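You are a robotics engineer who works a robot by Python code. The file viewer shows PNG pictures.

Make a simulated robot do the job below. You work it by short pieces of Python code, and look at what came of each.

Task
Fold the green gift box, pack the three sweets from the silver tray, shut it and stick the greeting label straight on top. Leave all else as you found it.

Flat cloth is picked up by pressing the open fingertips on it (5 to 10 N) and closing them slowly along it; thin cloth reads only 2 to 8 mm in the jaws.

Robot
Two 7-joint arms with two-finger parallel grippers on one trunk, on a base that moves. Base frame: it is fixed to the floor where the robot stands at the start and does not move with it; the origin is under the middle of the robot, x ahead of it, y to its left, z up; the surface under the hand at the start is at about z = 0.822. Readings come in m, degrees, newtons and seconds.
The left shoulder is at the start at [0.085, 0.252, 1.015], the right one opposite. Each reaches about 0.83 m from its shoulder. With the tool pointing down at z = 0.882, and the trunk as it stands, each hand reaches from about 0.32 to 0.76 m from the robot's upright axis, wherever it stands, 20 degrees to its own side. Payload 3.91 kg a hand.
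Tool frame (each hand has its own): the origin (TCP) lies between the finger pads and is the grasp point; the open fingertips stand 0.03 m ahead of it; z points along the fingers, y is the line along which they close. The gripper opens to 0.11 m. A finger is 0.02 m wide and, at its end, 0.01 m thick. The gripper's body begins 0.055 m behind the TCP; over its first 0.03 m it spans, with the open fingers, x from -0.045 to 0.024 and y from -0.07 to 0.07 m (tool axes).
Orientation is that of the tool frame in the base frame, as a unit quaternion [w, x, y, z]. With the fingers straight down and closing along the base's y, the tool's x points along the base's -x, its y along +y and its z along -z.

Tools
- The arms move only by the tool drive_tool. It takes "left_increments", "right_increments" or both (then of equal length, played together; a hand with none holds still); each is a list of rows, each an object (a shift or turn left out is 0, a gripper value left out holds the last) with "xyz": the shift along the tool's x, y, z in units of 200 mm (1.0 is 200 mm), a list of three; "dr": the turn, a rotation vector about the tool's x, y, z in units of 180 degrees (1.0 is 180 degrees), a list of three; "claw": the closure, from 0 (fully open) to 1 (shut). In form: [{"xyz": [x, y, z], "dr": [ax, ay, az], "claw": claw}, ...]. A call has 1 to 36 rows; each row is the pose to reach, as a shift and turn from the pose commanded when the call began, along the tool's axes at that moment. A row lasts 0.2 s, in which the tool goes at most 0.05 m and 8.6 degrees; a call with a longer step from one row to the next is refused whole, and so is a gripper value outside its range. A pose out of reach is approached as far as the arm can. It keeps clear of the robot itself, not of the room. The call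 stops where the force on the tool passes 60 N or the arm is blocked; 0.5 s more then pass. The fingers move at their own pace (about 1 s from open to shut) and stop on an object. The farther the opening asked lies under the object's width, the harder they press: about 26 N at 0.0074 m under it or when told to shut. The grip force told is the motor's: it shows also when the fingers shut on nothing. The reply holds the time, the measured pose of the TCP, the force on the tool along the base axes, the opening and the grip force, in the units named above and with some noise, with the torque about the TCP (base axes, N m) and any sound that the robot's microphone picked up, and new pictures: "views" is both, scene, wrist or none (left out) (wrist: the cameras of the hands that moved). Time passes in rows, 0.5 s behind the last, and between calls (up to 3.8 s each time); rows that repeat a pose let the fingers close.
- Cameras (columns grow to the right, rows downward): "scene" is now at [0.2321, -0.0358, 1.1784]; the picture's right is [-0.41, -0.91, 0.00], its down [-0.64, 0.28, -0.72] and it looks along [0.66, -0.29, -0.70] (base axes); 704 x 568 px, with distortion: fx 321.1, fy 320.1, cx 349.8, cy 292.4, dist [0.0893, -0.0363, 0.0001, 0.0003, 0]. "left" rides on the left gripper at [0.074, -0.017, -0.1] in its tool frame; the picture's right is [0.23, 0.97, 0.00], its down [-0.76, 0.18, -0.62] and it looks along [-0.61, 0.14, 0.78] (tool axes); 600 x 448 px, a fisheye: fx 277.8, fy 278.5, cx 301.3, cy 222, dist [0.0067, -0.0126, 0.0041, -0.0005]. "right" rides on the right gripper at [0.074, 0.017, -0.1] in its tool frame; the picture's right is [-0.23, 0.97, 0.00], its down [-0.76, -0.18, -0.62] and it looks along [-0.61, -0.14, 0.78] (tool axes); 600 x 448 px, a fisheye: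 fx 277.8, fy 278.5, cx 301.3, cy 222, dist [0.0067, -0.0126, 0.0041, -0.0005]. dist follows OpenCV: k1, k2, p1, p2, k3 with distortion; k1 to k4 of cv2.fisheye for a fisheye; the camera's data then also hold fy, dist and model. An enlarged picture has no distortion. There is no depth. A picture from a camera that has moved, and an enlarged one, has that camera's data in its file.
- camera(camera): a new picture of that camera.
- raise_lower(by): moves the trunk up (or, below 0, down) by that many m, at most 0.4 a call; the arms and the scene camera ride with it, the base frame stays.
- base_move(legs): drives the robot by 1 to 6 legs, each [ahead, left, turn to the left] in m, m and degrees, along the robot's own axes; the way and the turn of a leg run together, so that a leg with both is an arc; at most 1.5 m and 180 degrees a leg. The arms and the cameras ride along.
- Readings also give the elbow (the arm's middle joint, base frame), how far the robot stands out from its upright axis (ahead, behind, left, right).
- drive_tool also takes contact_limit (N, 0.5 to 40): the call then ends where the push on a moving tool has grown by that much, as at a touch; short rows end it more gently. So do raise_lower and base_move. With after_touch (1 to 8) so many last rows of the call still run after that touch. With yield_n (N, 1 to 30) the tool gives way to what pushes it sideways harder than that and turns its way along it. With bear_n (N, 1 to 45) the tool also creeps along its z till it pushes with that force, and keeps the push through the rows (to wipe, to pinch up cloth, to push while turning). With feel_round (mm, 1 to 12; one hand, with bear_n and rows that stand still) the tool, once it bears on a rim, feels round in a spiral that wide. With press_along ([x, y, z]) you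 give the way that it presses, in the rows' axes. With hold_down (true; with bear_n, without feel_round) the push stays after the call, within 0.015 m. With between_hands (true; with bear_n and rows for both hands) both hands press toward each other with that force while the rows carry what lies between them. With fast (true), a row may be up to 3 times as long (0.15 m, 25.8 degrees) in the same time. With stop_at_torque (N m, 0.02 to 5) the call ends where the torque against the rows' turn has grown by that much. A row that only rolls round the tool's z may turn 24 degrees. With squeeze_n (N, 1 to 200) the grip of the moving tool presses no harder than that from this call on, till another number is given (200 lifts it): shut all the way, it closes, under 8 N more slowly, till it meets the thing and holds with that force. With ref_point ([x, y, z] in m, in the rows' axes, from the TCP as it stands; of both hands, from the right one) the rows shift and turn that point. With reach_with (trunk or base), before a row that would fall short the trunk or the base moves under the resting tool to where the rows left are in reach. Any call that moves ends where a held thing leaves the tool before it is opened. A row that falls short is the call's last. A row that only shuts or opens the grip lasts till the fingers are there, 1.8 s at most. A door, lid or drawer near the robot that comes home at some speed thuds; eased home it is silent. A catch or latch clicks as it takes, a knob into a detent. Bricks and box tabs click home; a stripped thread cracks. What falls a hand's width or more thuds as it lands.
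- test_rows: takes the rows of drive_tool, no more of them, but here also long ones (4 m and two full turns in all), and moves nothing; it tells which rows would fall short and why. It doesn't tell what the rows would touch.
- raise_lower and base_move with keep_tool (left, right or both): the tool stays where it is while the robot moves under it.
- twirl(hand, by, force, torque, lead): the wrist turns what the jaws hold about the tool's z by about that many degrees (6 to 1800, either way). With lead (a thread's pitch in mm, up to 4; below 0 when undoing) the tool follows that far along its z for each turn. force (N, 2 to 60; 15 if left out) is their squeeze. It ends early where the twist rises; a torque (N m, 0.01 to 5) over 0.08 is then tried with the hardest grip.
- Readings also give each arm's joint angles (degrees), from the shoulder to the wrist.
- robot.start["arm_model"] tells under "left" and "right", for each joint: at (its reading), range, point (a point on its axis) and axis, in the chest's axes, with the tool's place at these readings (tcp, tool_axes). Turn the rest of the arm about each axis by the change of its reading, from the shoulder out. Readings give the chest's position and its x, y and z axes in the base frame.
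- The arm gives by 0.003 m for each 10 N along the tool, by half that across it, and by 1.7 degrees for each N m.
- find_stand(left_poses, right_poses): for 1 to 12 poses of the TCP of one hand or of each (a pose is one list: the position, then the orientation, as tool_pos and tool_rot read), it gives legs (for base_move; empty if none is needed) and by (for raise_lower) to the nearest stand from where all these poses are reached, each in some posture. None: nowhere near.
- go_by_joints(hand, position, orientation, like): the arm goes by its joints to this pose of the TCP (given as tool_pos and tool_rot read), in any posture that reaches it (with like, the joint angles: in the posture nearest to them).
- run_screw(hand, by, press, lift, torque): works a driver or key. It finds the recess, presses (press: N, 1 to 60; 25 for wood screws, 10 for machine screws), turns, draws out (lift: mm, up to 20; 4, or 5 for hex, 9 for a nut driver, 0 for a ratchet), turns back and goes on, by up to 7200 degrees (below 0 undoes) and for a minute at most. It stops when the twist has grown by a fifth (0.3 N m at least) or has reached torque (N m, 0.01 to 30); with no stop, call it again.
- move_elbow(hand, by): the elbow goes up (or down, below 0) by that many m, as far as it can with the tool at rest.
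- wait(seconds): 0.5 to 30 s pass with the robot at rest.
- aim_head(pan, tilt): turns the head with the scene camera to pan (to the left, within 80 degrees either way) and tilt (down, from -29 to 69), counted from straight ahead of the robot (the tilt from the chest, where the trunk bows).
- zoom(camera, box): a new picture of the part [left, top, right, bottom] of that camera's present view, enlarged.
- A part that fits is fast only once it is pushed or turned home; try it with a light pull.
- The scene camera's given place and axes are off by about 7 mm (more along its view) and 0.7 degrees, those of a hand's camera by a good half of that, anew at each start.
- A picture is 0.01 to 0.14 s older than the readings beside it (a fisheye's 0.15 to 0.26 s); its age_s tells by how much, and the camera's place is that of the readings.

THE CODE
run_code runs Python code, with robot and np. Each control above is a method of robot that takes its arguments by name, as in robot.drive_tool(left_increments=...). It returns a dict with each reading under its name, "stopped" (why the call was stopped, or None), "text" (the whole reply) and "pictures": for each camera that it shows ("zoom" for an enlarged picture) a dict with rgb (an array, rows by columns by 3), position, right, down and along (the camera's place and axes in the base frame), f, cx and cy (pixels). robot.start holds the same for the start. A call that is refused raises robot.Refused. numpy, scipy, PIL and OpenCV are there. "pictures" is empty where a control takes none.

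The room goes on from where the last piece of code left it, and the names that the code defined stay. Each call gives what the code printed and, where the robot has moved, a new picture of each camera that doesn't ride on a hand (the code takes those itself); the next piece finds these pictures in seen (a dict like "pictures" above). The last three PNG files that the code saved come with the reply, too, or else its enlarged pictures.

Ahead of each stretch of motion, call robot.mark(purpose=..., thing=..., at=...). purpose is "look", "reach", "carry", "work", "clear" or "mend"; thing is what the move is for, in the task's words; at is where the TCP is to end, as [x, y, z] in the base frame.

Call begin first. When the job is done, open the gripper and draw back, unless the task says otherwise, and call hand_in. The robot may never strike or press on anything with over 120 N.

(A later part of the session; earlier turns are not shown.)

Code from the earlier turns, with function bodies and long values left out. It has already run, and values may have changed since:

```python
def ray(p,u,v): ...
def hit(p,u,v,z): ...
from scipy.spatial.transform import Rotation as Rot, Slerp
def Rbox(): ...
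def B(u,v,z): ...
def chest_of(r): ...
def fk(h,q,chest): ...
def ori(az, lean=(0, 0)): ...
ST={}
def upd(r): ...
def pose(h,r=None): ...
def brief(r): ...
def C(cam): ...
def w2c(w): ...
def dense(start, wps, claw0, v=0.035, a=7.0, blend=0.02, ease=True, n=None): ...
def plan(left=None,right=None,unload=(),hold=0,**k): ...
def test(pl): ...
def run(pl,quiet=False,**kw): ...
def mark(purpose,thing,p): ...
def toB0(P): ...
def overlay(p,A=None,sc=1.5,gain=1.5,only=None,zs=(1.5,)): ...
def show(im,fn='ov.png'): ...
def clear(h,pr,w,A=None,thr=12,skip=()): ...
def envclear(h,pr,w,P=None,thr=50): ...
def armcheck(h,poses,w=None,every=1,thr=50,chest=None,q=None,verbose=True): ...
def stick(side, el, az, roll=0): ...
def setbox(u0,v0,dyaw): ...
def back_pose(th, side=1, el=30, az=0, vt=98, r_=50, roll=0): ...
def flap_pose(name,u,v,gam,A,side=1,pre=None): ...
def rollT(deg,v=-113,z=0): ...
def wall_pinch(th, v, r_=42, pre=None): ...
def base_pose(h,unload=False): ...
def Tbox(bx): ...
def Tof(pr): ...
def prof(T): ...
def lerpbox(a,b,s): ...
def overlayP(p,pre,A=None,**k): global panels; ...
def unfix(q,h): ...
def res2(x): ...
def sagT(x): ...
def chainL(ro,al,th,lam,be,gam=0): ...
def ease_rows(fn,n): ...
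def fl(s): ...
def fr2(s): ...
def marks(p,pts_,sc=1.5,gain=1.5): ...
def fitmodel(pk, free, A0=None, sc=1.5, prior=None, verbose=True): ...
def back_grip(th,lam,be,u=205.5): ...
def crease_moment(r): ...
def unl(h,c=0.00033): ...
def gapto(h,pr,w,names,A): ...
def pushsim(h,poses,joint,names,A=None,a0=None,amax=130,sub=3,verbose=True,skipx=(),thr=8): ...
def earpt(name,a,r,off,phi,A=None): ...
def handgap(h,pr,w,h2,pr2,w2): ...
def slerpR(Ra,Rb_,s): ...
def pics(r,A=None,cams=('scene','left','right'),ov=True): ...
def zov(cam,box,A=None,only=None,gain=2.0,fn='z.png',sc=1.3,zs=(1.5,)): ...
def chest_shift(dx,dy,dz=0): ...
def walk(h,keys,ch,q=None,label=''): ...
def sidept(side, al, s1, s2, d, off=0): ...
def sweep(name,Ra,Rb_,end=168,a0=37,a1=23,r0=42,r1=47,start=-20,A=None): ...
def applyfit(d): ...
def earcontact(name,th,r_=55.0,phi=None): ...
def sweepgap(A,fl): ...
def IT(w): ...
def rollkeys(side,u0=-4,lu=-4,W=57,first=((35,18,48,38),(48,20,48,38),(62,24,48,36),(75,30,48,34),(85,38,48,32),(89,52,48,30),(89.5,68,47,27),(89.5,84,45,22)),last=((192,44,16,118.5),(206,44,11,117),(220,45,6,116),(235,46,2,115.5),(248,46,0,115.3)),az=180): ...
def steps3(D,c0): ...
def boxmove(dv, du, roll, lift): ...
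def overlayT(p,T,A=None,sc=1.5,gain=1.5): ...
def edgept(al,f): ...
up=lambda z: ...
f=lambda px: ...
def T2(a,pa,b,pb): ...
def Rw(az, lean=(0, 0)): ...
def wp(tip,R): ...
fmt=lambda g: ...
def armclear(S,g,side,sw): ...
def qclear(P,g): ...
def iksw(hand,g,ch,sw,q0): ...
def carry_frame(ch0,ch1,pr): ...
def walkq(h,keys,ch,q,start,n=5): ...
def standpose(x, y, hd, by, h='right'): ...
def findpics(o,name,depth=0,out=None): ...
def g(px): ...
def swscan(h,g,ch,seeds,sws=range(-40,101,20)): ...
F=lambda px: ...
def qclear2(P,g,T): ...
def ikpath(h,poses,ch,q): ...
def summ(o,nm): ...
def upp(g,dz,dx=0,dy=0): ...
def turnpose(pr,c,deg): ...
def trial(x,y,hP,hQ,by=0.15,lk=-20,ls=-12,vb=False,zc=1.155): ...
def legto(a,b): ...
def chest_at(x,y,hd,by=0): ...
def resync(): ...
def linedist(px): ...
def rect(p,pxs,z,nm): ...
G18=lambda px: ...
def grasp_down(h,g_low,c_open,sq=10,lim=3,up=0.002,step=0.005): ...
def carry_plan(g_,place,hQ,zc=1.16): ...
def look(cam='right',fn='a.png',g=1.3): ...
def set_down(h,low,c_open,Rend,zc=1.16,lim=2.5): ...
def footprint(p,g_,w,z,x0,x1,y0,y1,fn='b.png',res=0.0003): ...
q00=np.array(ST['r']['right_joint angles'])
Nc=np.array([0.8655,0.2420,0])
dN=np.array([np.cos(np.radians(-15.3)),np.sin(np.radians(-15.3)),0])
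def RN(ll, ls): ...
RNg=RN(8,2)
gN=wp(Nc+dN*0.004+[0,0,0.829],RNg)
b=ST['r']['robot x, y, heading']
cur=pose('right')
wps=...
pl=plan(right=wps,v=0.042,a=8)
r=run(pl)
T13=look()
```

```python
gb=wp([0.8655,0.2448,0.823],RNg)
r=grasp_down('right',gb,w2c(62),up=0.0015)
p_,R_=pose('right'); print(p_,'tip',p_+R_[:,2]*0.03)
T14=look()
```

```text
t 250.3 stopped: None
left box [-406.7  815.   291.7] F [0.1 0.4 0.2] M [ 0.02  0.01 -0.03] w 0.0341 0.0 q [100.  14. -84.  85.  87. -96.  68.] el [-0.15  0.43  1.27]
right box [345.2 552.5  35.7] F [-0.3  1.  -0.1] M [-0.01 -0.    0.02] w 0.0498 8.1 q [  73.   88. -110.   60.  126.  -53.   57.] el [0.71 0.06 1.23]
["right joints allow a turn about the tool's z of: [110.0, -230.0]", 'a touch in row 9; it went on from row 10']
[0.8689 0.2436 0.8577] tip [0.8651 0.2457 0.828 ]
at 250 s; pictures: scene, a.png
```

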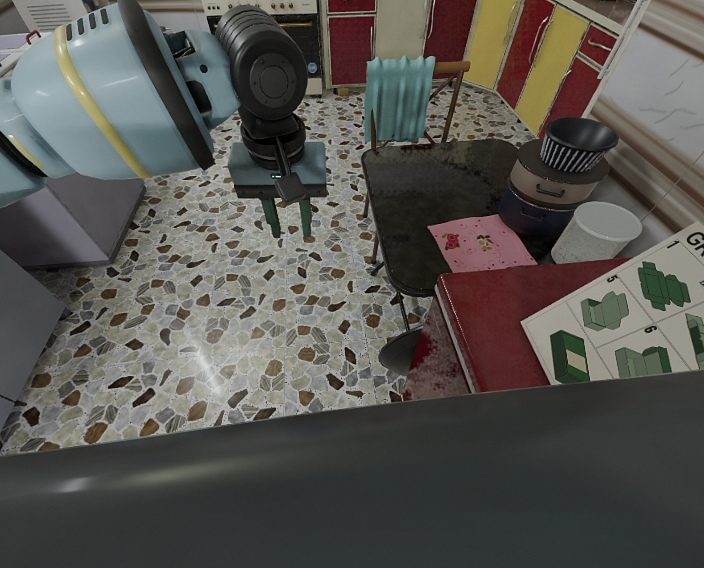

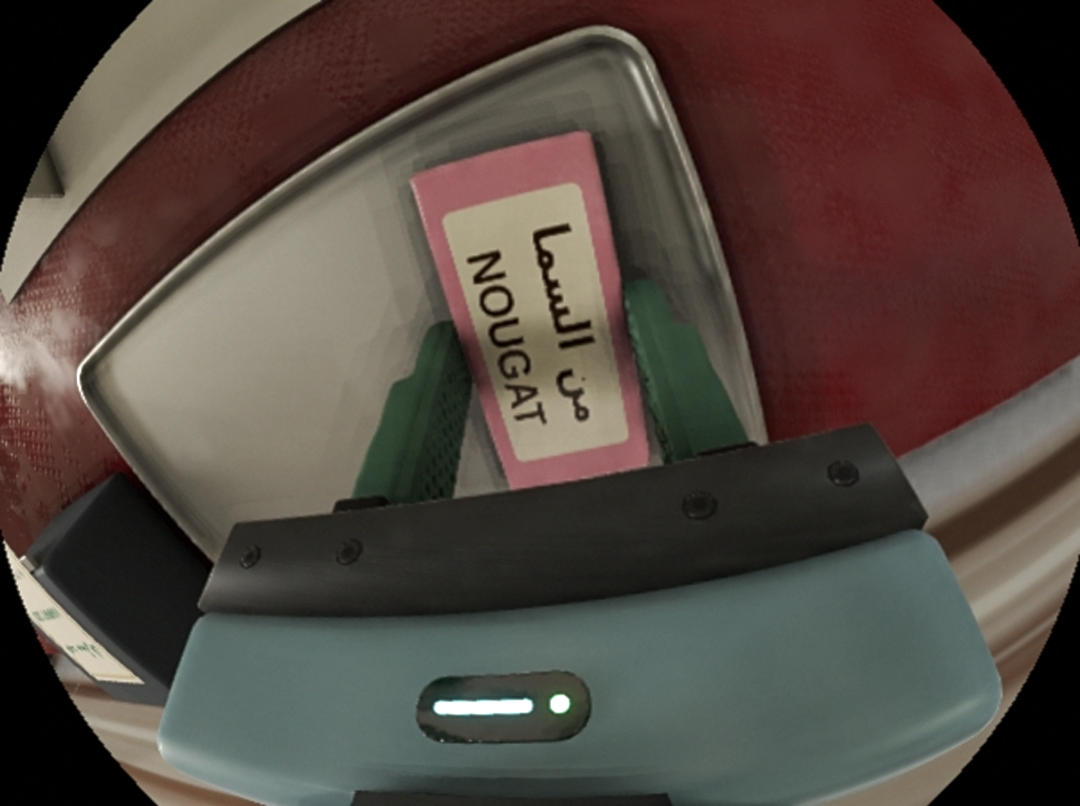

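```python
LID={'H':np.array([70.4,0,66.4]),'off':-3.0}   # hinge in the box frame, lid angle from upright at crease angle 0
def lidax(psi):
    a=np.radians(psi); return np.array([-np.sin(a),0,np.cos(a)]),np.array([-np.cos(a),0,-np.sin(a)])
EV=np.array([0,1.,0])
def mk(tipb,zb,xb):
    zb=zb/np.linalg.norm(zb); xb=xb-zb*(xb@zb); xb/=np.linalg.norm(xb); R=Rbox()@np.array([xb,np.cross(zb,xb),zb]).T
    return wp(B(*tipb),R)
def flap_grip(sg,phi,psi,s0=90,t0=28,beta=20,back=0):
    es,et=lidax(psi); ph=np.radians(phi); be=np.radians(beta); ef=sg*EV*np.cos(ph)+et*np.sin(ph)
    b=np.cos(be)*es+np.sin(be)*ef; x=-np.sin(be)*es+np.cos(be)*ef
    return mk(LID['H']+s0*es+sg*102.5*EV+t0*ef+back*b,-b,x)
def tuck_grip(tau,psi,r0=27,vt=74,back=0,tilt=0):
    es,et=lidax(psi); ta=np.radians(tau); d=es*np.cos(ta)+et*np.sin(ta); ti=np.radians(tilt)
    b=EV*np.cos(ti)+d*np.sin(ti)
    return mk(LID['H']+130.5*es+r0*d+vt*EV+back*b,-b,d)
CHS={'hi':(np.array([-0.0056,0,1.254]),9.8),'mid':(np.array([0.056,0,1.10]),30.4),'m2':(np.array([0.032,0,1.178]),22),'lo':(np.array([0.068,0,1.027]),34.9)}
def chest_k(x,y,hd,k):
    Rz=Rot.from_euler('z',hd,degrees=True).as_matrix(); return np.array([x,y,0])+Rz@CHS[k][0],Rz@Rot.from_euler('y',CHS[k][1],degrees=True).as_matrix()
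def simseq(h,keys,ch,q,start,vb=True):
    cur=start; Q=[]
    for nm,prs in keys:
        o=ikpath(h,dense(cur,prs,0,v=0.05,a=12,ease=False,blend=0),ch,q); q=o[-1][0]; cur=prs[-1]; QQ=np.array([t[0] for t in o])
        ec={}
        for q_,e,P,pr in o[::2]+[o[-1]]:
            for k,v in envclear(h,pr,20,P,60).items():
                if not k.startswith('box'): ec[k]=min(ec.get(k,99),v)
        if vb: print('   ',h,nm,q.round(0),'el',o[-1][2][3].round(2),'err %.3f'%max(t[1] for t in o),'q6 %d..%d'%(QQ[:,5].min(),QQ[:,5].max()),ec)
    return q,cur
for stand in [(-0.03,-0.26,-3,'hi'),(-0.07,-0.26,-3,'mid')]:
    ch=chest_k(*stand); print(stand)
    for h,sg,q0 in (('left',1,[100,14,-84,86,87,-96,68]),('right',-1,[96,40,-77,103,85,-100,65])):
        q0=np.array(q0,float)+(np.array([45,0,-27,14,22,23,6]) if stand[3]=='mid' else 0); st=fk(h,q0,ch)[:2]
        keys=[('pre',[flap_grip(sg,0,-3,back=60)]),('pinch',[flap_grip(sg,0,-3)]),('fold',[flap_grip(sg,a,-3) for a in (25,50,75,95)]),('lower',[flap_grip(sg,95,a) for a in (15,30,45,55)]),('out',[flap_grip(sg,95,55,back=45)])]
        if h=='left': keys+=[('tuckpre',[tuck_grip(0,48,back=45)]),('tuck',[tuck_grip(0,48)]),('roll',[tuck_grip(a,48) for a in (30,60,90)])]
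        simseq(h,keys,ch,q0,st)
```

```text
(-0.03, -0.26, -3, 'hi')
    left pre [ 93.  22. -75.  52.  96. -88. -60.] el [0.32 0.07 1.22] err 0.000 q6 -93..-84 {}
    left pinch [ 88.  19. -77.  51.  94. -83. -60.] el [0.32 0.06 1.19] err 0.000 q6 -85..-82 {}
    left fold [ 88.  21. -82.  82.  63. -85.  65.] el [0.32 0.06 1.19] err 0.000 q6 -84..-73 {}
    left lower [  67.   28. -104.  108.  -23.  -87.  110.] el [0.26 0.11 1.08] err 0.000 q6 -87..-82 {}
    left out [  66.   29. -106.  116.  -26.  -95.  109.] el [0.25 0.11 1.07] err 0.000 q6 -94..-94 {}
    left tuckpre [  99.   36. -140.   77.   42.   68.  167.] el [0.29 0.16 1.22] err 0.000 q6 -85..67 {}
    left tuck [  98.   32. -138.   79.   45.   63.  165.] el [0.3  0.14 1.22] err 0.000 q6 62..62 {}
    left roll [  84.   35. -120.   72.   28.   60.   83.] el [0.28 0.15 1.16] err 0.000 q6 59..62 {}
    right pre [ 91.  22. -72.  52.  94. -89. -60.] el [ 0.28 -0.63  1.21] err 0.000 q6 -96..-86 {}
    right pinch [ 87.  20. -74.  51.  92. -84. -60.] el [ 0.28 -0.61  1.19] err 0.000 q6 -86..-83 {}
    right fold [ 85.  21. -78.  82.  60. -87.  64.] el [ 0.28 -0.62  1.17] err 0.000 q6 -87..-75 {}
    right lower [  64.   29. -100.  109.  -26.  -86.  107.] el [ 0.21 -0.66  1.07] err 0.000 q6 -85..-83 {'cups:fore': 37}
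    right out [  62.   30. -101.  117.  -28.  -93.  105.] el [ 0.2  -0.67  1.06] err 0.000 q6 -92..-92 {'cups:fore': 32}
(-0.07, -0.26, -3, 'mid')
    left pre [136.  22. -92.  52. 118. -94. -57.] el [0.33 0.07 1.17] err 0.000 q6 -93..-73 {}
    left pinch [131.  23. -93.  58. 116. -87. -54.] el [0.33 0.08 1.15] err 0.000 q6 -90..-86 {}
    left fold [ 146.   21. -110.   85.   99.  -76.   67.] el [0.32 0.06 1.22] err 0.000 q6 -81..-71 {}
    left lower [ 134.   20. -128.  130.   13.  -98.  133.] el [0.34 0.06 1.15] err 0.000 q6 -98..-70 {}
    left out [ 134.   18. -126.  137.   15. -107.  134.] el [0.34 0.05 1.15] err 0.000 q6 -106..-106 {}
    left tuckpre [ 90.  55. -65.  98. 162. -51.  44.] el [0.22 0.24 0.99] err 0.000 q6 -94..-18 {}
    left tuck [ 92.  51. -67. 100. 160. -45.  46.] el [0.24 0.22 0.99] err 0.000 q6 -44..-44 {}
    left roll [ 74.  43. -47.  97. 141. -52. -35.] el [0.22 0.19 0.92] err 0.000 q6 -52..-45 {}
    right pre [134.  23. -88.  52. 114. -95. -56.] el [ 0.29 -0.63  1.17] err 0.000 q6 -95..-78 {}
    right pinch [129.  24. -89.  59. 112. -89. -53.] el [ 0.3  -0.64  1.14] err 0.000 q6 -91..-88 {}
    right fold [ 141.   22. -103.   85.   94.  -80.   68.] el [ 0.29 -0.63  1.2 ] err 0.000 q6 -83..-75 {}
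    right lower [ 130.   23. -123.  130.   10.  -99.  127.] el [ 0.3  -0.64  1.12] err 0.000 q6 -99..-75 {}
    right out [ 129.   21. -122.  138.   11. -108.  128.] el [ 0.3  -0.63  1.12] err 0.000 q6 -108..-108 {}
at 250 s; pictures: none, as the robot has not moved
```

```python
def tuck_top(tau,psi,r0=30,v=0,back=0,side=-1,tilt=0):
    es,et=lidax(psi); ta=np.radians(tau); d=es*np.cos(ta)+et*np.sin(ta); ti=np.radians(tilt)
    b=d*np.cos(ti)+EV*np.sin(ti)
    return mk(LID['H']+130.5*es+r0*d+v*EV+back*b,-b,side*EV)
FG=dict(s0=88,t0=40,beta=34)
for stand in [(-0.03,-0.26,-3,'hi'),(-0.03,-0.22,-3,'hi'),(-0.06,-0.23,-3,'m2')]:
    ch=chest_k(*stand); print(stand)
    for h,sg,q0 in (('left',1,[100,14,-84,86,87,-96,68]),('right',-1,[96,40,-77,103,85,-100,-30])):
        q0=np.array(q0,float)+(np.array([22,0,-13,7,11,11,3]) if stand[3]=='m2' else 0); st=fk(h,q0,ch)[:2]
        keys=[]
        if h=='right': keys+=[('tpre',[tuck_top(0,-3,back=45)]),('tpinch',[tuck_top(0,-3)]),('tfold',[tuck_top(a,-3+a/12) for a in (30,60,95)]),('tback',[tuck_top(47,-3),tuck_top(47,-3,back=45)])]
        keys+=[('pre',[flap_grip(sg,0,-3,back=45,**FG)]),('pinch',[flap_grip(sg,0,-3,**FG)]),('fold',[flap_grip(sg,a,-3,**FG) for a in (25,50,75,95)]),('lower',[flap_grip(sg,95,a,**FG) for a in (15,30,47)]),('out',[flap_grip(sg,95,47,back=40,**FG)])]
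        simseq(h,keys,ch,q0,st)
for phi,psi in [(0,-3),(45,-3),(70,-3),(95,-3),(95,30),(95,47),(95,51)]:
    A={'lid':psi+3,'tuck':47,'dL':phi,'dR':phi}
    print(phi,psi,clear('left',flap_grip(1,phi,psi,**FG),12,A,thr=25,skip=('dL',)),clear('right',flap_grip(-1,phi,psi,**FG),12,A,thr=25,skip=('dR',)))
```

```text
(-0.03, -0.26, -3, 'hi')
    left pre [ 86.  27. -69.  52. 103. -83. -68.] el [0.31 0.1  1.19] err 0.000 q6 -91..-76 {}
    left pinch [ 83.  24. -69.  51. 102. -79. -68.] el [0.31 0.09 1.17] err 0.000 q6 -79..-79 {'card:cam': 58}
    left fold [ 77.  24. -74.  96.  40. -88.  72.] el [0.3  0.08 1.14] err 0.000 q6 -88..-61 {}
    left lower [ 59.  27. -97. 105. -35. -87. 107.] el [0.23 0.1  1.04] err 0.000 q6 -86..-85 {}
    left out [ 57.  28. -99. 112. -37. -92. 105.] el [0.22 0.11 1.04] err 0.000 q6 -92..-92 {}
    right tpre [105. -17. -81.  11.  84. -97. -62.] el [ 0.28 -0.4   1.28] err 0.007 q6 -100..-96 {}
    right tpinch [101. -17. -81.  11.  83. -94. -62.] el [ 0.29 -0.4   1.26] err 0.005 q6 -93..-93 {}
    right tfold [  82.    7. -119.   91.  -28.  -98.   28.] el [ 0.28 -0.54  1.13] err 0.000 q6 -97..-81 {}
    right tback [ 97.  14. -90. 100.  43. -87.  -3.] el [ 0.3  -0.58  1.23] err 0.000 q6 -92..-80 {}
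    right pre [ 84.  27. -65.  52. 101. -85. -68.] el [ 0.27 -0.65  1.18] err 0.000 q6 -84..-71 {'card2:fore': 58}
    right pinch [ 81.  24. -66.  51. 100. -81. -68.] el [ 0.27 -0.64  1.16] err 0.000 q6 -80..-80 {'card2:fore': 59}
    right fold [ 74.  24. -71.  97.  38. -90.  69.] el [ 0.25 -0.64  1.12] err 0.000 q6 -90..-63 {}
    right lower [ 55.  28. -94. 106. -37. -85. 104.] el [ 0.18 -0.66  1.03] err 0.000 q6 -87..-84 {'cups:elbow': 41, 'cups:fore': 8}
    right out [ 53.  29. -95. 112. -40. -90. 102.] el [ 0.17 -0.66  1.03] err 0.000 q6 -90..-90 {'cups:fore': 3}
(-0.03, -0.22, -3, 'hi')
    left pre [ 86.  23. -69.  51. 102. -82. -65.] el [0.31 0.12 1.19] err 0.000 q6 -91..-75 {}
    left pinch [ 83.  20. -70.  50. 101. -78. -65.] el [0.31 0.1  1.17] err 0.000 q6 -77..-77 {'card:cam': 58}
    left fold [ 78.  17. -76.  92.  39. -89.  73.] el [0.31 0.09 1.14] err 0.000 q6 -89..-61 {}
    left lower [  62.   20. -101.  101.  -31.  -90.  108.] el [0.25 0.1  1.05] err 0.000 q6 -90..-88 {}
    left out [  60.   21. -103.  107.  -34.  -96.  106.] el [0.25 0.11 1.04] err 0.000 q6 -96..-96 {}
    right tpre [105. -14. -80.  11.  84. -99. -65.] el [ 0.29 -0.38  1.28] err 0.001 q6 -100..-98 {}
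    right tpinch [100.  -9. -81.  22.  83. -96. -59.] el [ 0.3  -0.41  1.25] err 0.000 q6 -95..-95 {}
    right tfold [  79.   15. -114.   95.  -34.  -95.   25.] el [ 0.27 -0.55  1.12] err 0.000 q6 -94..-81 {}
    right tback [ 95.  21. -88. 104.  42. -86.  -6.] el [ 0.29 -0.58  1.22] err 0.000 q6 -90..-80 {}
    right pre [ 85.  29. -65.  49. 102. -87. -73.] el [ 0.26 -0.63  1.18] err 0.000 q6 -87..-71 {}
    right pinch [ 82.  27. -66.  49. 101. -83. -73.] el [ 0.26 -0.61  1.17] err 0.000 q6 -82..-82 {}
    right fold [ 73.  29. -69.  99.  39. -88.  67.] el [ 0.24 -0.63  1.12] err 0.000 q6 -88..-63 {}
    right lower [ 51.  35. -88. 109. -39. -79. 103.] el [ 0.16 -0.65  1.03] err 0.000 q6 -85..-79 {'cups:elbow': 7}
    right out [ 49.  36. -90. 115. -42. -85. 101.] el [ 0.14 -0.65  1.03] err 0.000 q6 -84..-84 {'cups:elbow': 2}
(-0.06, -0.23, -3, 'm2')
    left pre [109.  27. -77.  56. 112. -84. -61.] el [0.32 0.13 1.16] err 0.000 q6 -83..-73 {}
    left pinch [105.  25. -78.  57. 111. -79. -60.] el [0.32 0.12 1.14] err 0.000 q6 -79..-79 {'card:cam': 58}
    left fold [111.  22. -89.  97.  58. -86.  81.] el [0.33 0.1  1.16] err 0.000 q6 -85..-60 {}
    left lower [  97.   20. -116.  115.  -13. -102.  117.] el [0.32 0.09 1.07] err 0.000 q6 -101..-86 {}
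    left out [  96.   19. -116.  121.  -14. -109.  116.] el [0.31 0.09 1.07] err 0.000 q6 -109..-109 {}
    right tpre [ 125.  -15.  -90.   11.   97. -103.  -64.] el [ 0.29 -0.39  1.24] err 0.006 q6 -103..-91 {}
    right tpinch [ 121.  -15.  -90.   11.   96. -101.  -64.] el [ 0.29 -0.39  1.22] err 0.001 q6 -100..-100 {}
    right tfold [ 110.   11. -123.  106.  -16. -103.   30.] el [ 0.31 -0.54  1.14] err 0.000 q6 -102..-79 {}
    right tback [124.  19. -93. 104.  57. -84.  -3.] el [ 0.29 -0.58  1.24] err 0.000 q6 -96..-79 {}
    right pre [107.  32. -73.  54. 110. -89. -66.] el [ 0.27 -0.65  1.15] err 0.000 q6 -88..-73 {'card2:fore': 54}
    right pinch [104.  30. -74.  56. 109. -84. -65.] el [ 0.27 -0.64  1.13] err 0.000 q6 -83..-83 {'card2:fore': 55}
    right fold [106.  31. -82. 102.  56. -87.  75.] el [ 0.27 -0.65  1.14] err 0.000 q6 -87..-63 {}
    right lower [  87.   34. -106.  121.  -23.  -94.  108.] el [ 0.23 -0.66  1.04] err 0.000 q6 -93..-86 {'cups:elbow': 11}
    right out [  86.   34. -107.  127.  -26. -101.  106.] el [ 0.23 -0.66  1.03] err 0.000 q6 -100..-100 {'cups:elbow': 4}
0 -3 {} {}
45 -3 {} {}
70 -3 {} {}
95 -3 {'tuck:cable': 16.1} {'tuck:cable': 16.1}
95 30 {'tuck:cable': 16.1} {'tuck:cable': 16.1}
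95 47 {'tuck:cable': 16.1, 'eFL:f+': 22.5, 'OL:f+': 18.0, 'SL:f+': 18.0, 'IL:f+': 18.4, 'table:cam': 20.6} {'tuck:cable': 16.1, 'eFR:f-': 22.5, 'OR:f-': 18.0, 'SR:f-': 18.0, 'IR:f-': 18.4, 'table:cam': 20.6}
95 51 {'F:F+': 15.5, 'tuck:cable': 16.1, 'eFL:f+': 15.4, 'OL:f+': 11.4, 'SL:f+': 11.5, 'IL:f+': 11.9, 'table:cam': 4.9} {'F:F-': 15.5, 'tuck:cable': 16.1, 'eFR:f-': 15.4, 'OR:f-': 11.4, 'SR:f-': 11.5, 'IR:f-': 11.9, 'table:cam': 4.9}
at 250 s; pictures: none, as the robot has not moved
```

```python
FG2=dict(s0=90,t0=30,beta=18)
for stand in [(-0.03,-0.25,-3,'hi'),(-0.05,-0.25,-3,'m2')]:
    ch=chest_k(*stand); print(stand)
    h,sg='left',1; q0=np.array([100,14,-84,86,87,-96,68.])+(np.array([22,0,-13,7,11,11,3]) if stand[3]=='m2' else 0); st=fk(h,q0,ch)[:2]
    keys=[('pre',[flap_grip(sg,0,-3,back=45,**FG2)]),('pinch',[flap_grip(sg,0,-3,**FG2)]),('fold',[flap_grip(sg,a,-3,**FG2) for a in (25,50,75,95)]),('lower',[flap_grip(sg,95,a,**FG2) for a in (15,30,52)]),('out',[flap_grip(sg,95,52,back=40,**FG2)])]
    q1,c1=simseq(h,keys,ch,q0,st)
    for tilt,side in ((0,1),(20,1),(90,1),(90,-1)):
        print('  tilt',tilt,side)
        if tilt<90: G=lambda a,ps,b=0:tuck_top(a,ps,r0=25,v=20,back=b,side=side,tilt=tilt)
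        else:
            def G(a,ps,b=0):
                p_,R_=tuck_grip(a,ps,back=b); return (p_,R_@np.diag([side,side,1.]))
        keys=[('tpre',[G(0,45,45)]),('tp',[G(0,45)]),('tf',[G(30,45),G(60,45),G(88,45)]),('tb',[G(45,45),G(45,45,45)])]
        simseq(h,keys,ch,q1,c1)
        print('     ',clear('left',G(88,45),3,{'lid':48,'tuck':88,'dL':90,'dR':90},thr=25,skip=('tuck',)))
for phi,psi in [(0,-3),(45,-3),(95,-3),(95,52)]:
    print(phi,psi,clear('left',flap_grip(1,phi,psi,**FG2),12,{'lid':psi+3,'tuck':0,'dL':phi,'dR':phi},thr=25,skip=('dL',)))
```

```text
(-0.03, -0.25, -3, 'hi')
    left pre [ 92.  19. -77.  51.  95. -87. -59.] el [0.32 0.07 1.22] err 0.000 q6 -93..-84 {}
    left pinch [ 89.  18. -78.  50.  93. -83. -59.] el [0.32 0.06 1.19] err 0.000 q6 -83..-83 {}
    left fold [ 89.  19. -83.  79.  65. -85.  65.] el [0.32 0.06 1.19] err 0.000 q6 -85..-75 {}
    left lower [  70.   27. -104.  109.  -15.  -87.  109.] el [0.27 0.11 1.09] err 0.000 q6 -87..-81 {}
    left out [  69.   27. -105.  117.  -16.  -94.  108.] el [0.27 0.11 1.09] err 0.000 q6 -94..-94 {}
  tilt 0 1
    left tpre [ 108.   13. -109.  118.   45.  -86.   23.] el [0.33 0.03 1.29] err 0.000 q6 -93..-86 {}
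    left tp [ 105.   12. -112.  111.   42.  -81.   21.] el [0.33 0.03 1.27] err 0.000 q6 -81..-81 {}
    left tf [  62.   -2. -124.   58.  -62. -113.   39.] el [ 0.25 -0.05  1.03] err 0.000 q6 -112..-87 {}
    left tb [  70.   11. -114.  110.  -34. -110.   15.] el [0.28 0.02 1.08] err 0.000 q6 -110..-102 {}
      {'F:F-': 17.4, 'F:body': -2.8, 'lid:f+': 23.6, 'table:wrist': -8.9}
  tilt 20 1
    left tpre [ 118.   24. -124.  126.   31.  -56.   33.] el [0.31 0.1  1.33] err 0.000 q6 -90..-56 {}
    left tp [ 114.   20. -125.  118.   28.  -53.   32.] el [0.32 0.08 1.31] err 0.000 q6 -52..-52 {}
    left tf [  75.    1. -145.   69.  -57. -111.   42.] el [ 0.29 -0.03  1.09] err 0.000 q6 -111..-64 {}
    left tb [  90.   15. -137.  119.  -32.  -99.   35.] el [0.32 0.05 1.17] err 0.000 q6 -107..-91 {}
      {'F:F-': 17.4, 'F:body': -8.5, 'lid:f+': 20.1, 'eFL:cam': 13.7, 'OL:cam': 13.2, 'SL:cam': 24.3, 'IL:cam': 20.9, 'table:wrist': -10.4}
  tilt 90 1
    left tpre [ 53.  41. -58.  77. 153. -62.  34.] el [0.2  0.19 1.07] err 0.000 q6 -85..-18 {}
    left tp [ 54.  37. -59.  78. 151. -56.  36.] el [0.21 0.17 1.06] err 0.000 q6 -56..-56 {}
    left tf [ 44.  28. -43.  72. 134. -65. -49.] el [0.19 0.13 1.01] err 0.000 q6 -65..-57 {}
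    left tb [ 46.  37. -49.  76. 144. -65.  -8.] el [0.19 0.18 1.04] err 0.000 q6 -64..-59 {}
      {'lid:F-': 15.1, 'dL:F+': -3.2}
  tilt 90 -1
    left tpre [ 101.   32. -145.   77. -132.  -70.  168.] el [0.3  0.15 1.23] err 0.000 q6 -85..-48 {}
    left tp [ 101.   29. -143.   78. -130.  -65.  167.] el [0.31 0.13 1.23] err 0.000 q6 -64..-64 {}
    left tf [  88.   32. -126.   72. -145.  -61.   85.] el [0.29 0.14 1.17] err 0.000 q6 -63..-60 {}
    left tb [  95.   36. -137.   76. -140.  -66.  125.] el [0.29 0.16 1.21] err 0.000 q6 -66..-60 {}
      {'lid:F+': 15.1, 'dL:F-': -3.2}
(-0.05, -0.25, -3, 'm2')
    left pre [115.  23. -84.  58. 105. -89. -54.] el [0.34 0.08 1.19] err 0.000 q6 -89..-81 {}
    left pinch [112.  22. -86.  60. 104. -85. -53.] el [0.34 0.08 1.17] err 0.000 q6 -84..-84 {}
    left fold [118.  21. -95.  85.  82. -82.  69.] el [0.34 0.07 1.2 ] err 0.000 q6 -82..-74 {}
    left lower [ 105.   24. -117.  122.    1.  -96.  119.] el [0.33 0.09 1.12] err 0.000 q6 -96..-79 {}
    left out [ 104.   24. -117.  129.    2. -104.  119.] el [0.33 0.09 1.12] err 0.000 q6 -103..-103 {}
  tilt 0 1
    left tpre [ 141.   10. -112.  122.   63.  -78.   28.] el [0.31 0.02 1.32] err 0.000 q6 -101..-78 {}
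    left tp [ 137.   10. -116.  117.   58.  -75.   26.] el [0.32 0.01 1.3 ] err 0.000 q6 -74..-74 {}
    left tf [  82.    6. -119.   82.  -68. -113.   23.] el [ 0.29 -0.01  0.99] err 0.010 q6 -112..-82 {}
    left tb [  82.   13. -103.  123.  -36. -113.   -0.] el [0.3  0.03 1.  ] err 0.000 q6 -112..-106 {}
      {'F:F-': 17.4, 'F:body': -2.8, 'lid:f+': 23.6, 'table:wrist': -8.9}
  tilt 20 1
    left tpre [ 155.   18. -132.  131.   42.  -45.   43.] el [0.27 0.07 1.38] err 0.000 q6 -99..-45 {}
    left tp [ 148.   14. -133.  124.   38.  -44.   43.] el [0.29 0.05 1.35] err 0.000 q6 -44..-44 {}
    left tf [  99.    6. -143.   91.  -59. -113.   31.] el [ 0.33 -0.    1.07] err 0.000 q6 -112..-59 {}
    left tb [ 109.   19. -130.  132.  -27. -101.   28.] el [0.34 0.07 1.14] err 0.000 q6 -108..-93 {}
      {'F:F-': 17.4, 'F:body': -8.5, 'lid:f+': 20.1, 'eFL:cam': 13.7, 'OL:cam': 13.2, 'SL:cam': 24.3, 'IL:cam': 20.9, 'table:wrist': -10.4}
  tilt 90 1
    left tpre [ 74.  50. -64.  91. 159. -54.  40.] el [0.22 0.22 1.03] err 0.000 q6 -93..-21 {}
    left tp [ 75.  45. -66.  92. 157. -48.  41.] el [0.23 0.2  1.03] err 0.000 q6 -47..-47 {}
    left tf [ 60.  37. -47.  88. 139. -56. -39.] el [0.21 0.17 0.96] err 0.000 q6 -55..-48 {}
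    left tb [ 64.  47. -53.  91. 150. -56.  -1.] el [0.2  0.22 1.  ] err 0.000 q6 -55..-50 {}
      {'lid:F-': 15.1, 'dL:F+': -3.2}
  tilt 90 -1
    left tpre [ 126.   39. -145.   92. -133.  -63.  170.] el [0.29 0.18 1.21] err 0.002 q6 -96..-49 {}
    left tp [ 125.   35. -142.   92. -130.  -58.  170.] el [0.3  0.16 1.21] err 0.000 q6 -58..-58 {}
    left tf [ 109.   41. -124.   89. -148.  -52.   90.] el [0.29 0.18 1.14] err 0.000 q6 -57..-52 {}
    left tb [ 119.   43. -136.   91. -142.  -59.  130.] el [0.28 0.2  1.18] err 0.000 q6 -59..-52 {}
      {'lid:F+': 15.1, 'dL:F-': -3.2}
0 -3 {'lid:f+': 19.9}
45 -3 {'lid:f+': 19.9, 'tuck:cable': 22.3}
95 -3 {'lid:f-': 17.6, 'tuck:cable': 12.0}
95 52 {'lid:f-': 17.6, 'tuck:cable': 12.0, 'eFL:f+': 24.8, 'OL:f+': 19.5, 'SL:f+': 19.5, 'IL:f+': 19.9}
at 250 s; pictures: none, as the robot has not moved
```

```python
b=ST['r']['robot x, y, heading']; g_=pose('right')
Rrel=Rot.from_euler('z',-93.0-164.7+360,degrees=True).as_matrix()
RNp=Rrel@RNg; pN=wp(B(-5,-6,32),RNp)
ov=(np.array([pN[0][0],pN[0][1],1.16]),RNp); cp=turnpose(ov,b[:2],b[2]-22)
def twist(R,deg): return Rot.from_euler('z',deg,degrees=True).as_matrix()@R
tot=(-93-164.7+360)+b[2]-22; print(tot,cp[0])
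wps=[(g_[0]+[0,0,0.05],twist(RNg,0),None,0.025),(g_[0]+[-0.005,0,0.15],twist(RNg,0.2*tot)),(np.array([0.84,0.238,1.125]),twist(RNg,0.47*tot)),(np.array([0.75,0.23,1.165]),twist(RNg,0.72*tot)),cp]
hd=np.radians(b[2]); Lp=np.array([b[0]+0.49*np.cos(hd)-0.19*np.sin(hd),b[1]+0.49*np.sin(hd)+0.19*np.cos(hd),1.125])
pl=plan(right=wps,left=[(Lp,Rw(b[2]+135),w2c(24))],v=0.042,a=8.2)
test(pl); q=armcheck('right',pl[1]['right'],w=50,every=2,thr=60); armcheck('left',pl[1]['left'],every=30)
cQ=chest_at(b[0],b[1],22)
o=ikpath('right',dense(ov,[pN],0,v=0.05,ease=False),cQ,q); summ(o,'place')
```

```text
166.10000000000002 [0.6059 0.2425 1.16  ]
24 rows: every row is in reach
0 [  74.   90. -109.   62.  124.  -55.   59.] err 0.000 0.0 el [0.71 0.06 1.23] {'card:fore': 57, 'wall:wjoint': 46}
2 [  78.   95. -102.   68.  115.  -63.   61.] err 0.000 0.0 el [0.71 0.03 1.25] {'wall:wjoint': 46}
4 [ 81.  98. -95.  71. 108. -73.  49.] err 0.000 0.0 el [0.71 0.02 1.26] {'wall:wjoint': 46}
6 [ 84. 100. -89.  73. 103. -83.  36.] err 0.000 0.0 el [0.7  0.01 1.26] {'wall:wjoint': 51}
8 [ 85. 102. -82.  77.  99. -92.  24.] err 0.000 0.0 el [ 0.7  -0.    1.27] {}
10 [  87.  102.  -76.   80.   95. -101.   11.] err 0.000 0.0 el [ 0.7  -0.    1.27] {}
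12 [  89.  103.  -72.   85.   94. -107.   -0.] err 0.000 0.0 el [ 0.7  -0.01  1.27] {}
14 [  90.  106.  -70.   95.   94. -109.   -9.] err 0.000 0.0 el [ 0.7  -0.03  1.27] {'card:f+': 57}
16 [  91.  107.  -68.  104.   95. -112.  -18.] err 0.000 0.0 el [ 0.69 -0.03  1.28] {'card:f+': 47}
18 [  92.  108.  -68.  115.   97. -112.  -24.] err 0.000 0.0 el [ 0.69 -0.04  1.27] {'card:f-': 49}
20 [  93.  107.  -67.  125.   99. -111.  -29.] err 0.000 0.0 el [ 0.7  -0.03  1.27] {'card:f-': 48}
22 [  94.  104.  -66.  133.  101. -111.  -33.] err 0.000 0.0 el [ 0.7  -0.02  1.27] {}
23 [  94.  104.  -66.  134.  102. -111.  -34.] err 0.000 0.0 el [ 0.7  -0.01  1.27] {}
0 [101.  15. -84.  86.  88. -96.  67.] err 0.000 0.0 el [-0.16  0.43  1.27] {}
23 [100.  37. -82.  92.  92. -99.  11.] err 0.000 0.0 el [-0.28  0.39  1.27] {}
    place end [  72.   94. -102.  125.   64.  -66.  -26.] el [ 0.35 -0.47  1.25] err 0.000 card 286 box 27 q4max 136 |q6|min 65 q2max 106 q3min -101
at 250 s; pictures: scene
```

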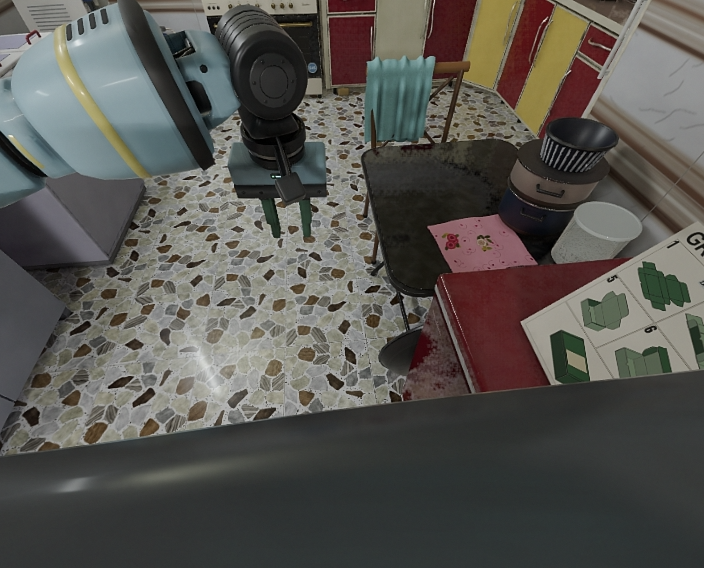

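```python
p=C('scene')
for px in [(66,316),(2,410),(110,264),(142,185)]: print(px,hit(p,*px,0.0).round(2))
o,d=ray(p,2,252); c=hit(p,66,316,0.0); t=np.linalg.norm(c[:2]-o[:2])/np.linalg.norm(d[:2]); print('if the edge is upright:',(o+t*d).round(2))
```

```text
(66, 316) [-1.08  1.38  0.  ]
(2, 410) [-1.19  0.92  0.  ]
(110, 264) [-0.96  1.72  0.  ]
(142, 185) [-0.92  2.5   0.  ]
if the edge is upright: [-1.06  1.4   0.43]
at 250 s; pictures: none, as the robot has not moved
```

```python
mark('carry','NOUGAT sweet',pN[0])
r=run(pl)
if r['stopped'] is None and 0.047<r['right_grip_width']<0.052:
    b=r['robot x, y, heading']
    r=upd(robot.base_move(legs=[[0,0,22-b[2]]])); brief(r); print(r['robot x, y, heading'],pose('right')[0],pose('left')[0])
T15=C('right'); show(overlay(T15,None,sc=1.8,gain=1.4),'b.png')
```

```text
t 255.8 stopped: None
left box [-572.4  831.4  301. ] F [ 0.1 -0.3 -0.1] M [-0.02  0.01 -0.01] w 0.0242 0.1 q [100.  37. -81.  92.  91. -99.  11.] el [-0.28  0.39  1.26]
right box [ 81.5 538.  336.8] F [-0.1 -1.  -0.7] M [ 0.01 -0.03  0.02] w 0.0498 7.9 q [  71.  107.  -47.  134.  104. -103.  -35.] el [ 0.69 -0.03  1.31]
["left joints allow a turn about the tool's z of: [180.0, -160.0]", "right joints allow a turn about the tool's z of: [210.0, -130.0]"]
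t 258.8 stopped: None
left box [-27.7 717.3 303.1] F [ 0.4 -0.1  0.1] M [-0.01  0.01 -0.01] w 0.0242 0.0 q [100.  37. -81.  92.  91. -99.  11.] el [0.24 0.57 1.27]
right box [ -3.4   1.7 337.7] F [0.1 0.6 0.5] M [ 0.02  0.01 -0.05] w 0.0498 7.6 q [  71.  107.  -47.  134.  104. -103.  -35.] el [ 0.29 -0.48  1.31]
[0.1226, 0.0699, 21.9] [ 0.4916 -0.288   1.1597] [0.5052 0.4279 1.1251]
at 259 s; pictures: scene, b.png
```

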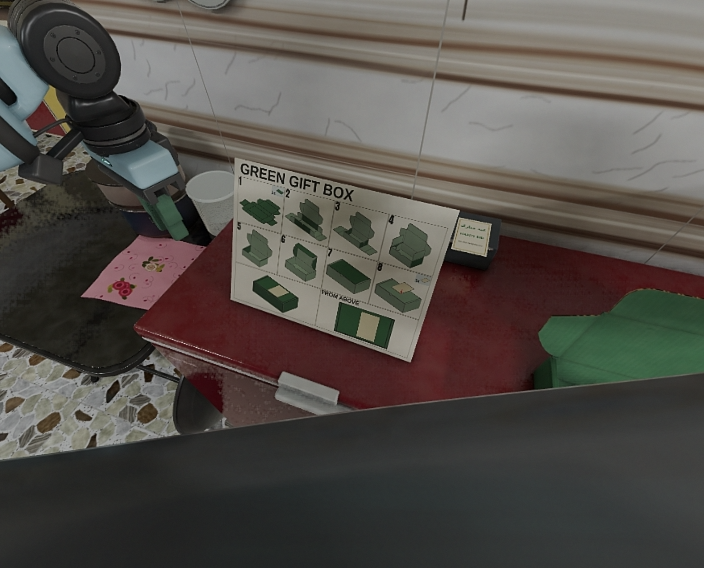

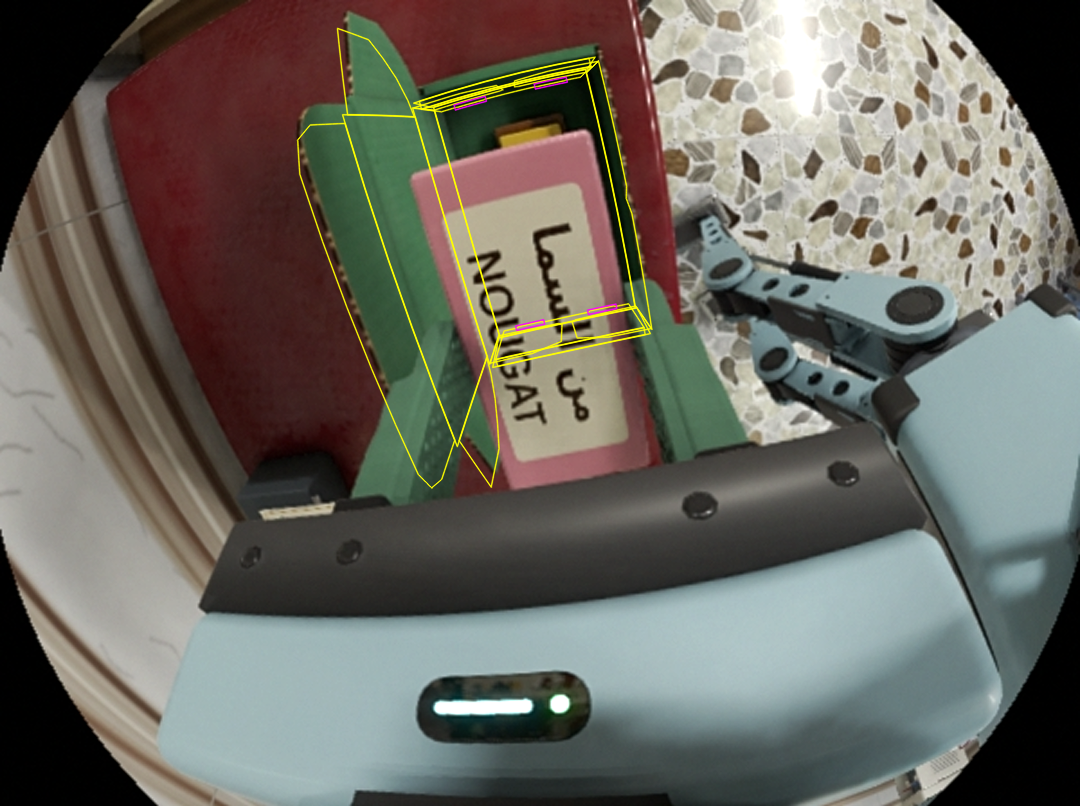

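```python
pN=wp(B(-5,-6,33),RNp)
pl=plan(right=[(pN[0]+[0,0,0.20],pN[1]),(pN[0]+[0,0,0.016],pN[1])],v=0.04)
test(pl); q=armcheck('right',pl[1]['right'],w=50,every=3,thr=30)
r=run(pl)
T16=C('right'); show(overlay(T16,None,sc=1.8,gain=1.5),'a.png')
if r['stopped'] is None and abs(r['right_contact_force'][2])<3:
    low=wp(B(-5,-6,23),pN[1])
    r=set_down('right',low,w2c(62),ori(-90,(0,-12)),zc=1.135)
T17=C('right'); show(overlay(T17,None,sc=1.8,gain=1.6),'b.png')
```

```text
8 rows: every row is in reach
0 [ 70. 108. -51. 135. 101. -99. -35.] err 0.000 0.0 el [ 0.29 -0.49  1.31] {}
3 [ 61. 106. -68. 136.  84. -80. -32.] err 0.000 0.0 el [ 0.3  -0.48  1.3 ] {}
6 [ 53.  97. -80. 129.  68. -67. -26.] err 0.000 0.0 el [ 0.34 -0.47  1.27] {'box:body': 25}
7 [ 52.  96. -81. 128.  66. -66. -26.] err 0.000 0.0 el [ 0.35 -0.47  1.26] {'box:wjoint': 23}
t 260.9 stopped: None
left box [-27.5 717.3 303.2] F [-0.7 -0.4 -0.9] M [0.02 0.03 0.02] w 0.0242 0.0 q [100.  37. -81.  92.  91. -99.  11.] el [0.24 0.57 1.27]
right box [-6.8 -2.3 79.5] F [-1.2  0.  -0.6] M [0.01 0.03 0.01] w 0.0498 8.1 q [ 49.  96. -78. 128.  66. -65. -26.] el [ 0.35 -0.48  1.26]
["right joints allow a turn about the tool's z of: [190.0, -140.0]"]
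t 264.9 stopped: None
left box [-27.4 717.2 302.9] F [-0.1 -0.3  0.2] M [ 0.01  0.   -0.01] w 0.0242 0.0 q [100.  37. -81.  92.  91. -99.  11.] el [0.24 0.57 1.27]
right box [ -3.   -1.1 316.7] F [-0.8 -0.1 -0.3] M [ 0.01 -0.02 -0.03] w 0.0615 0.1 q [ 69. 120. -57. 131. 115. -78. -53.] el [ 0.22 -0.49  1.34]
["right joints allow a turn about the tool's z of: [250.0, -120.0]", 'a touch in row 6; it went on from row 7']
at 265 s; pictures: scene, a.png, b.png
```

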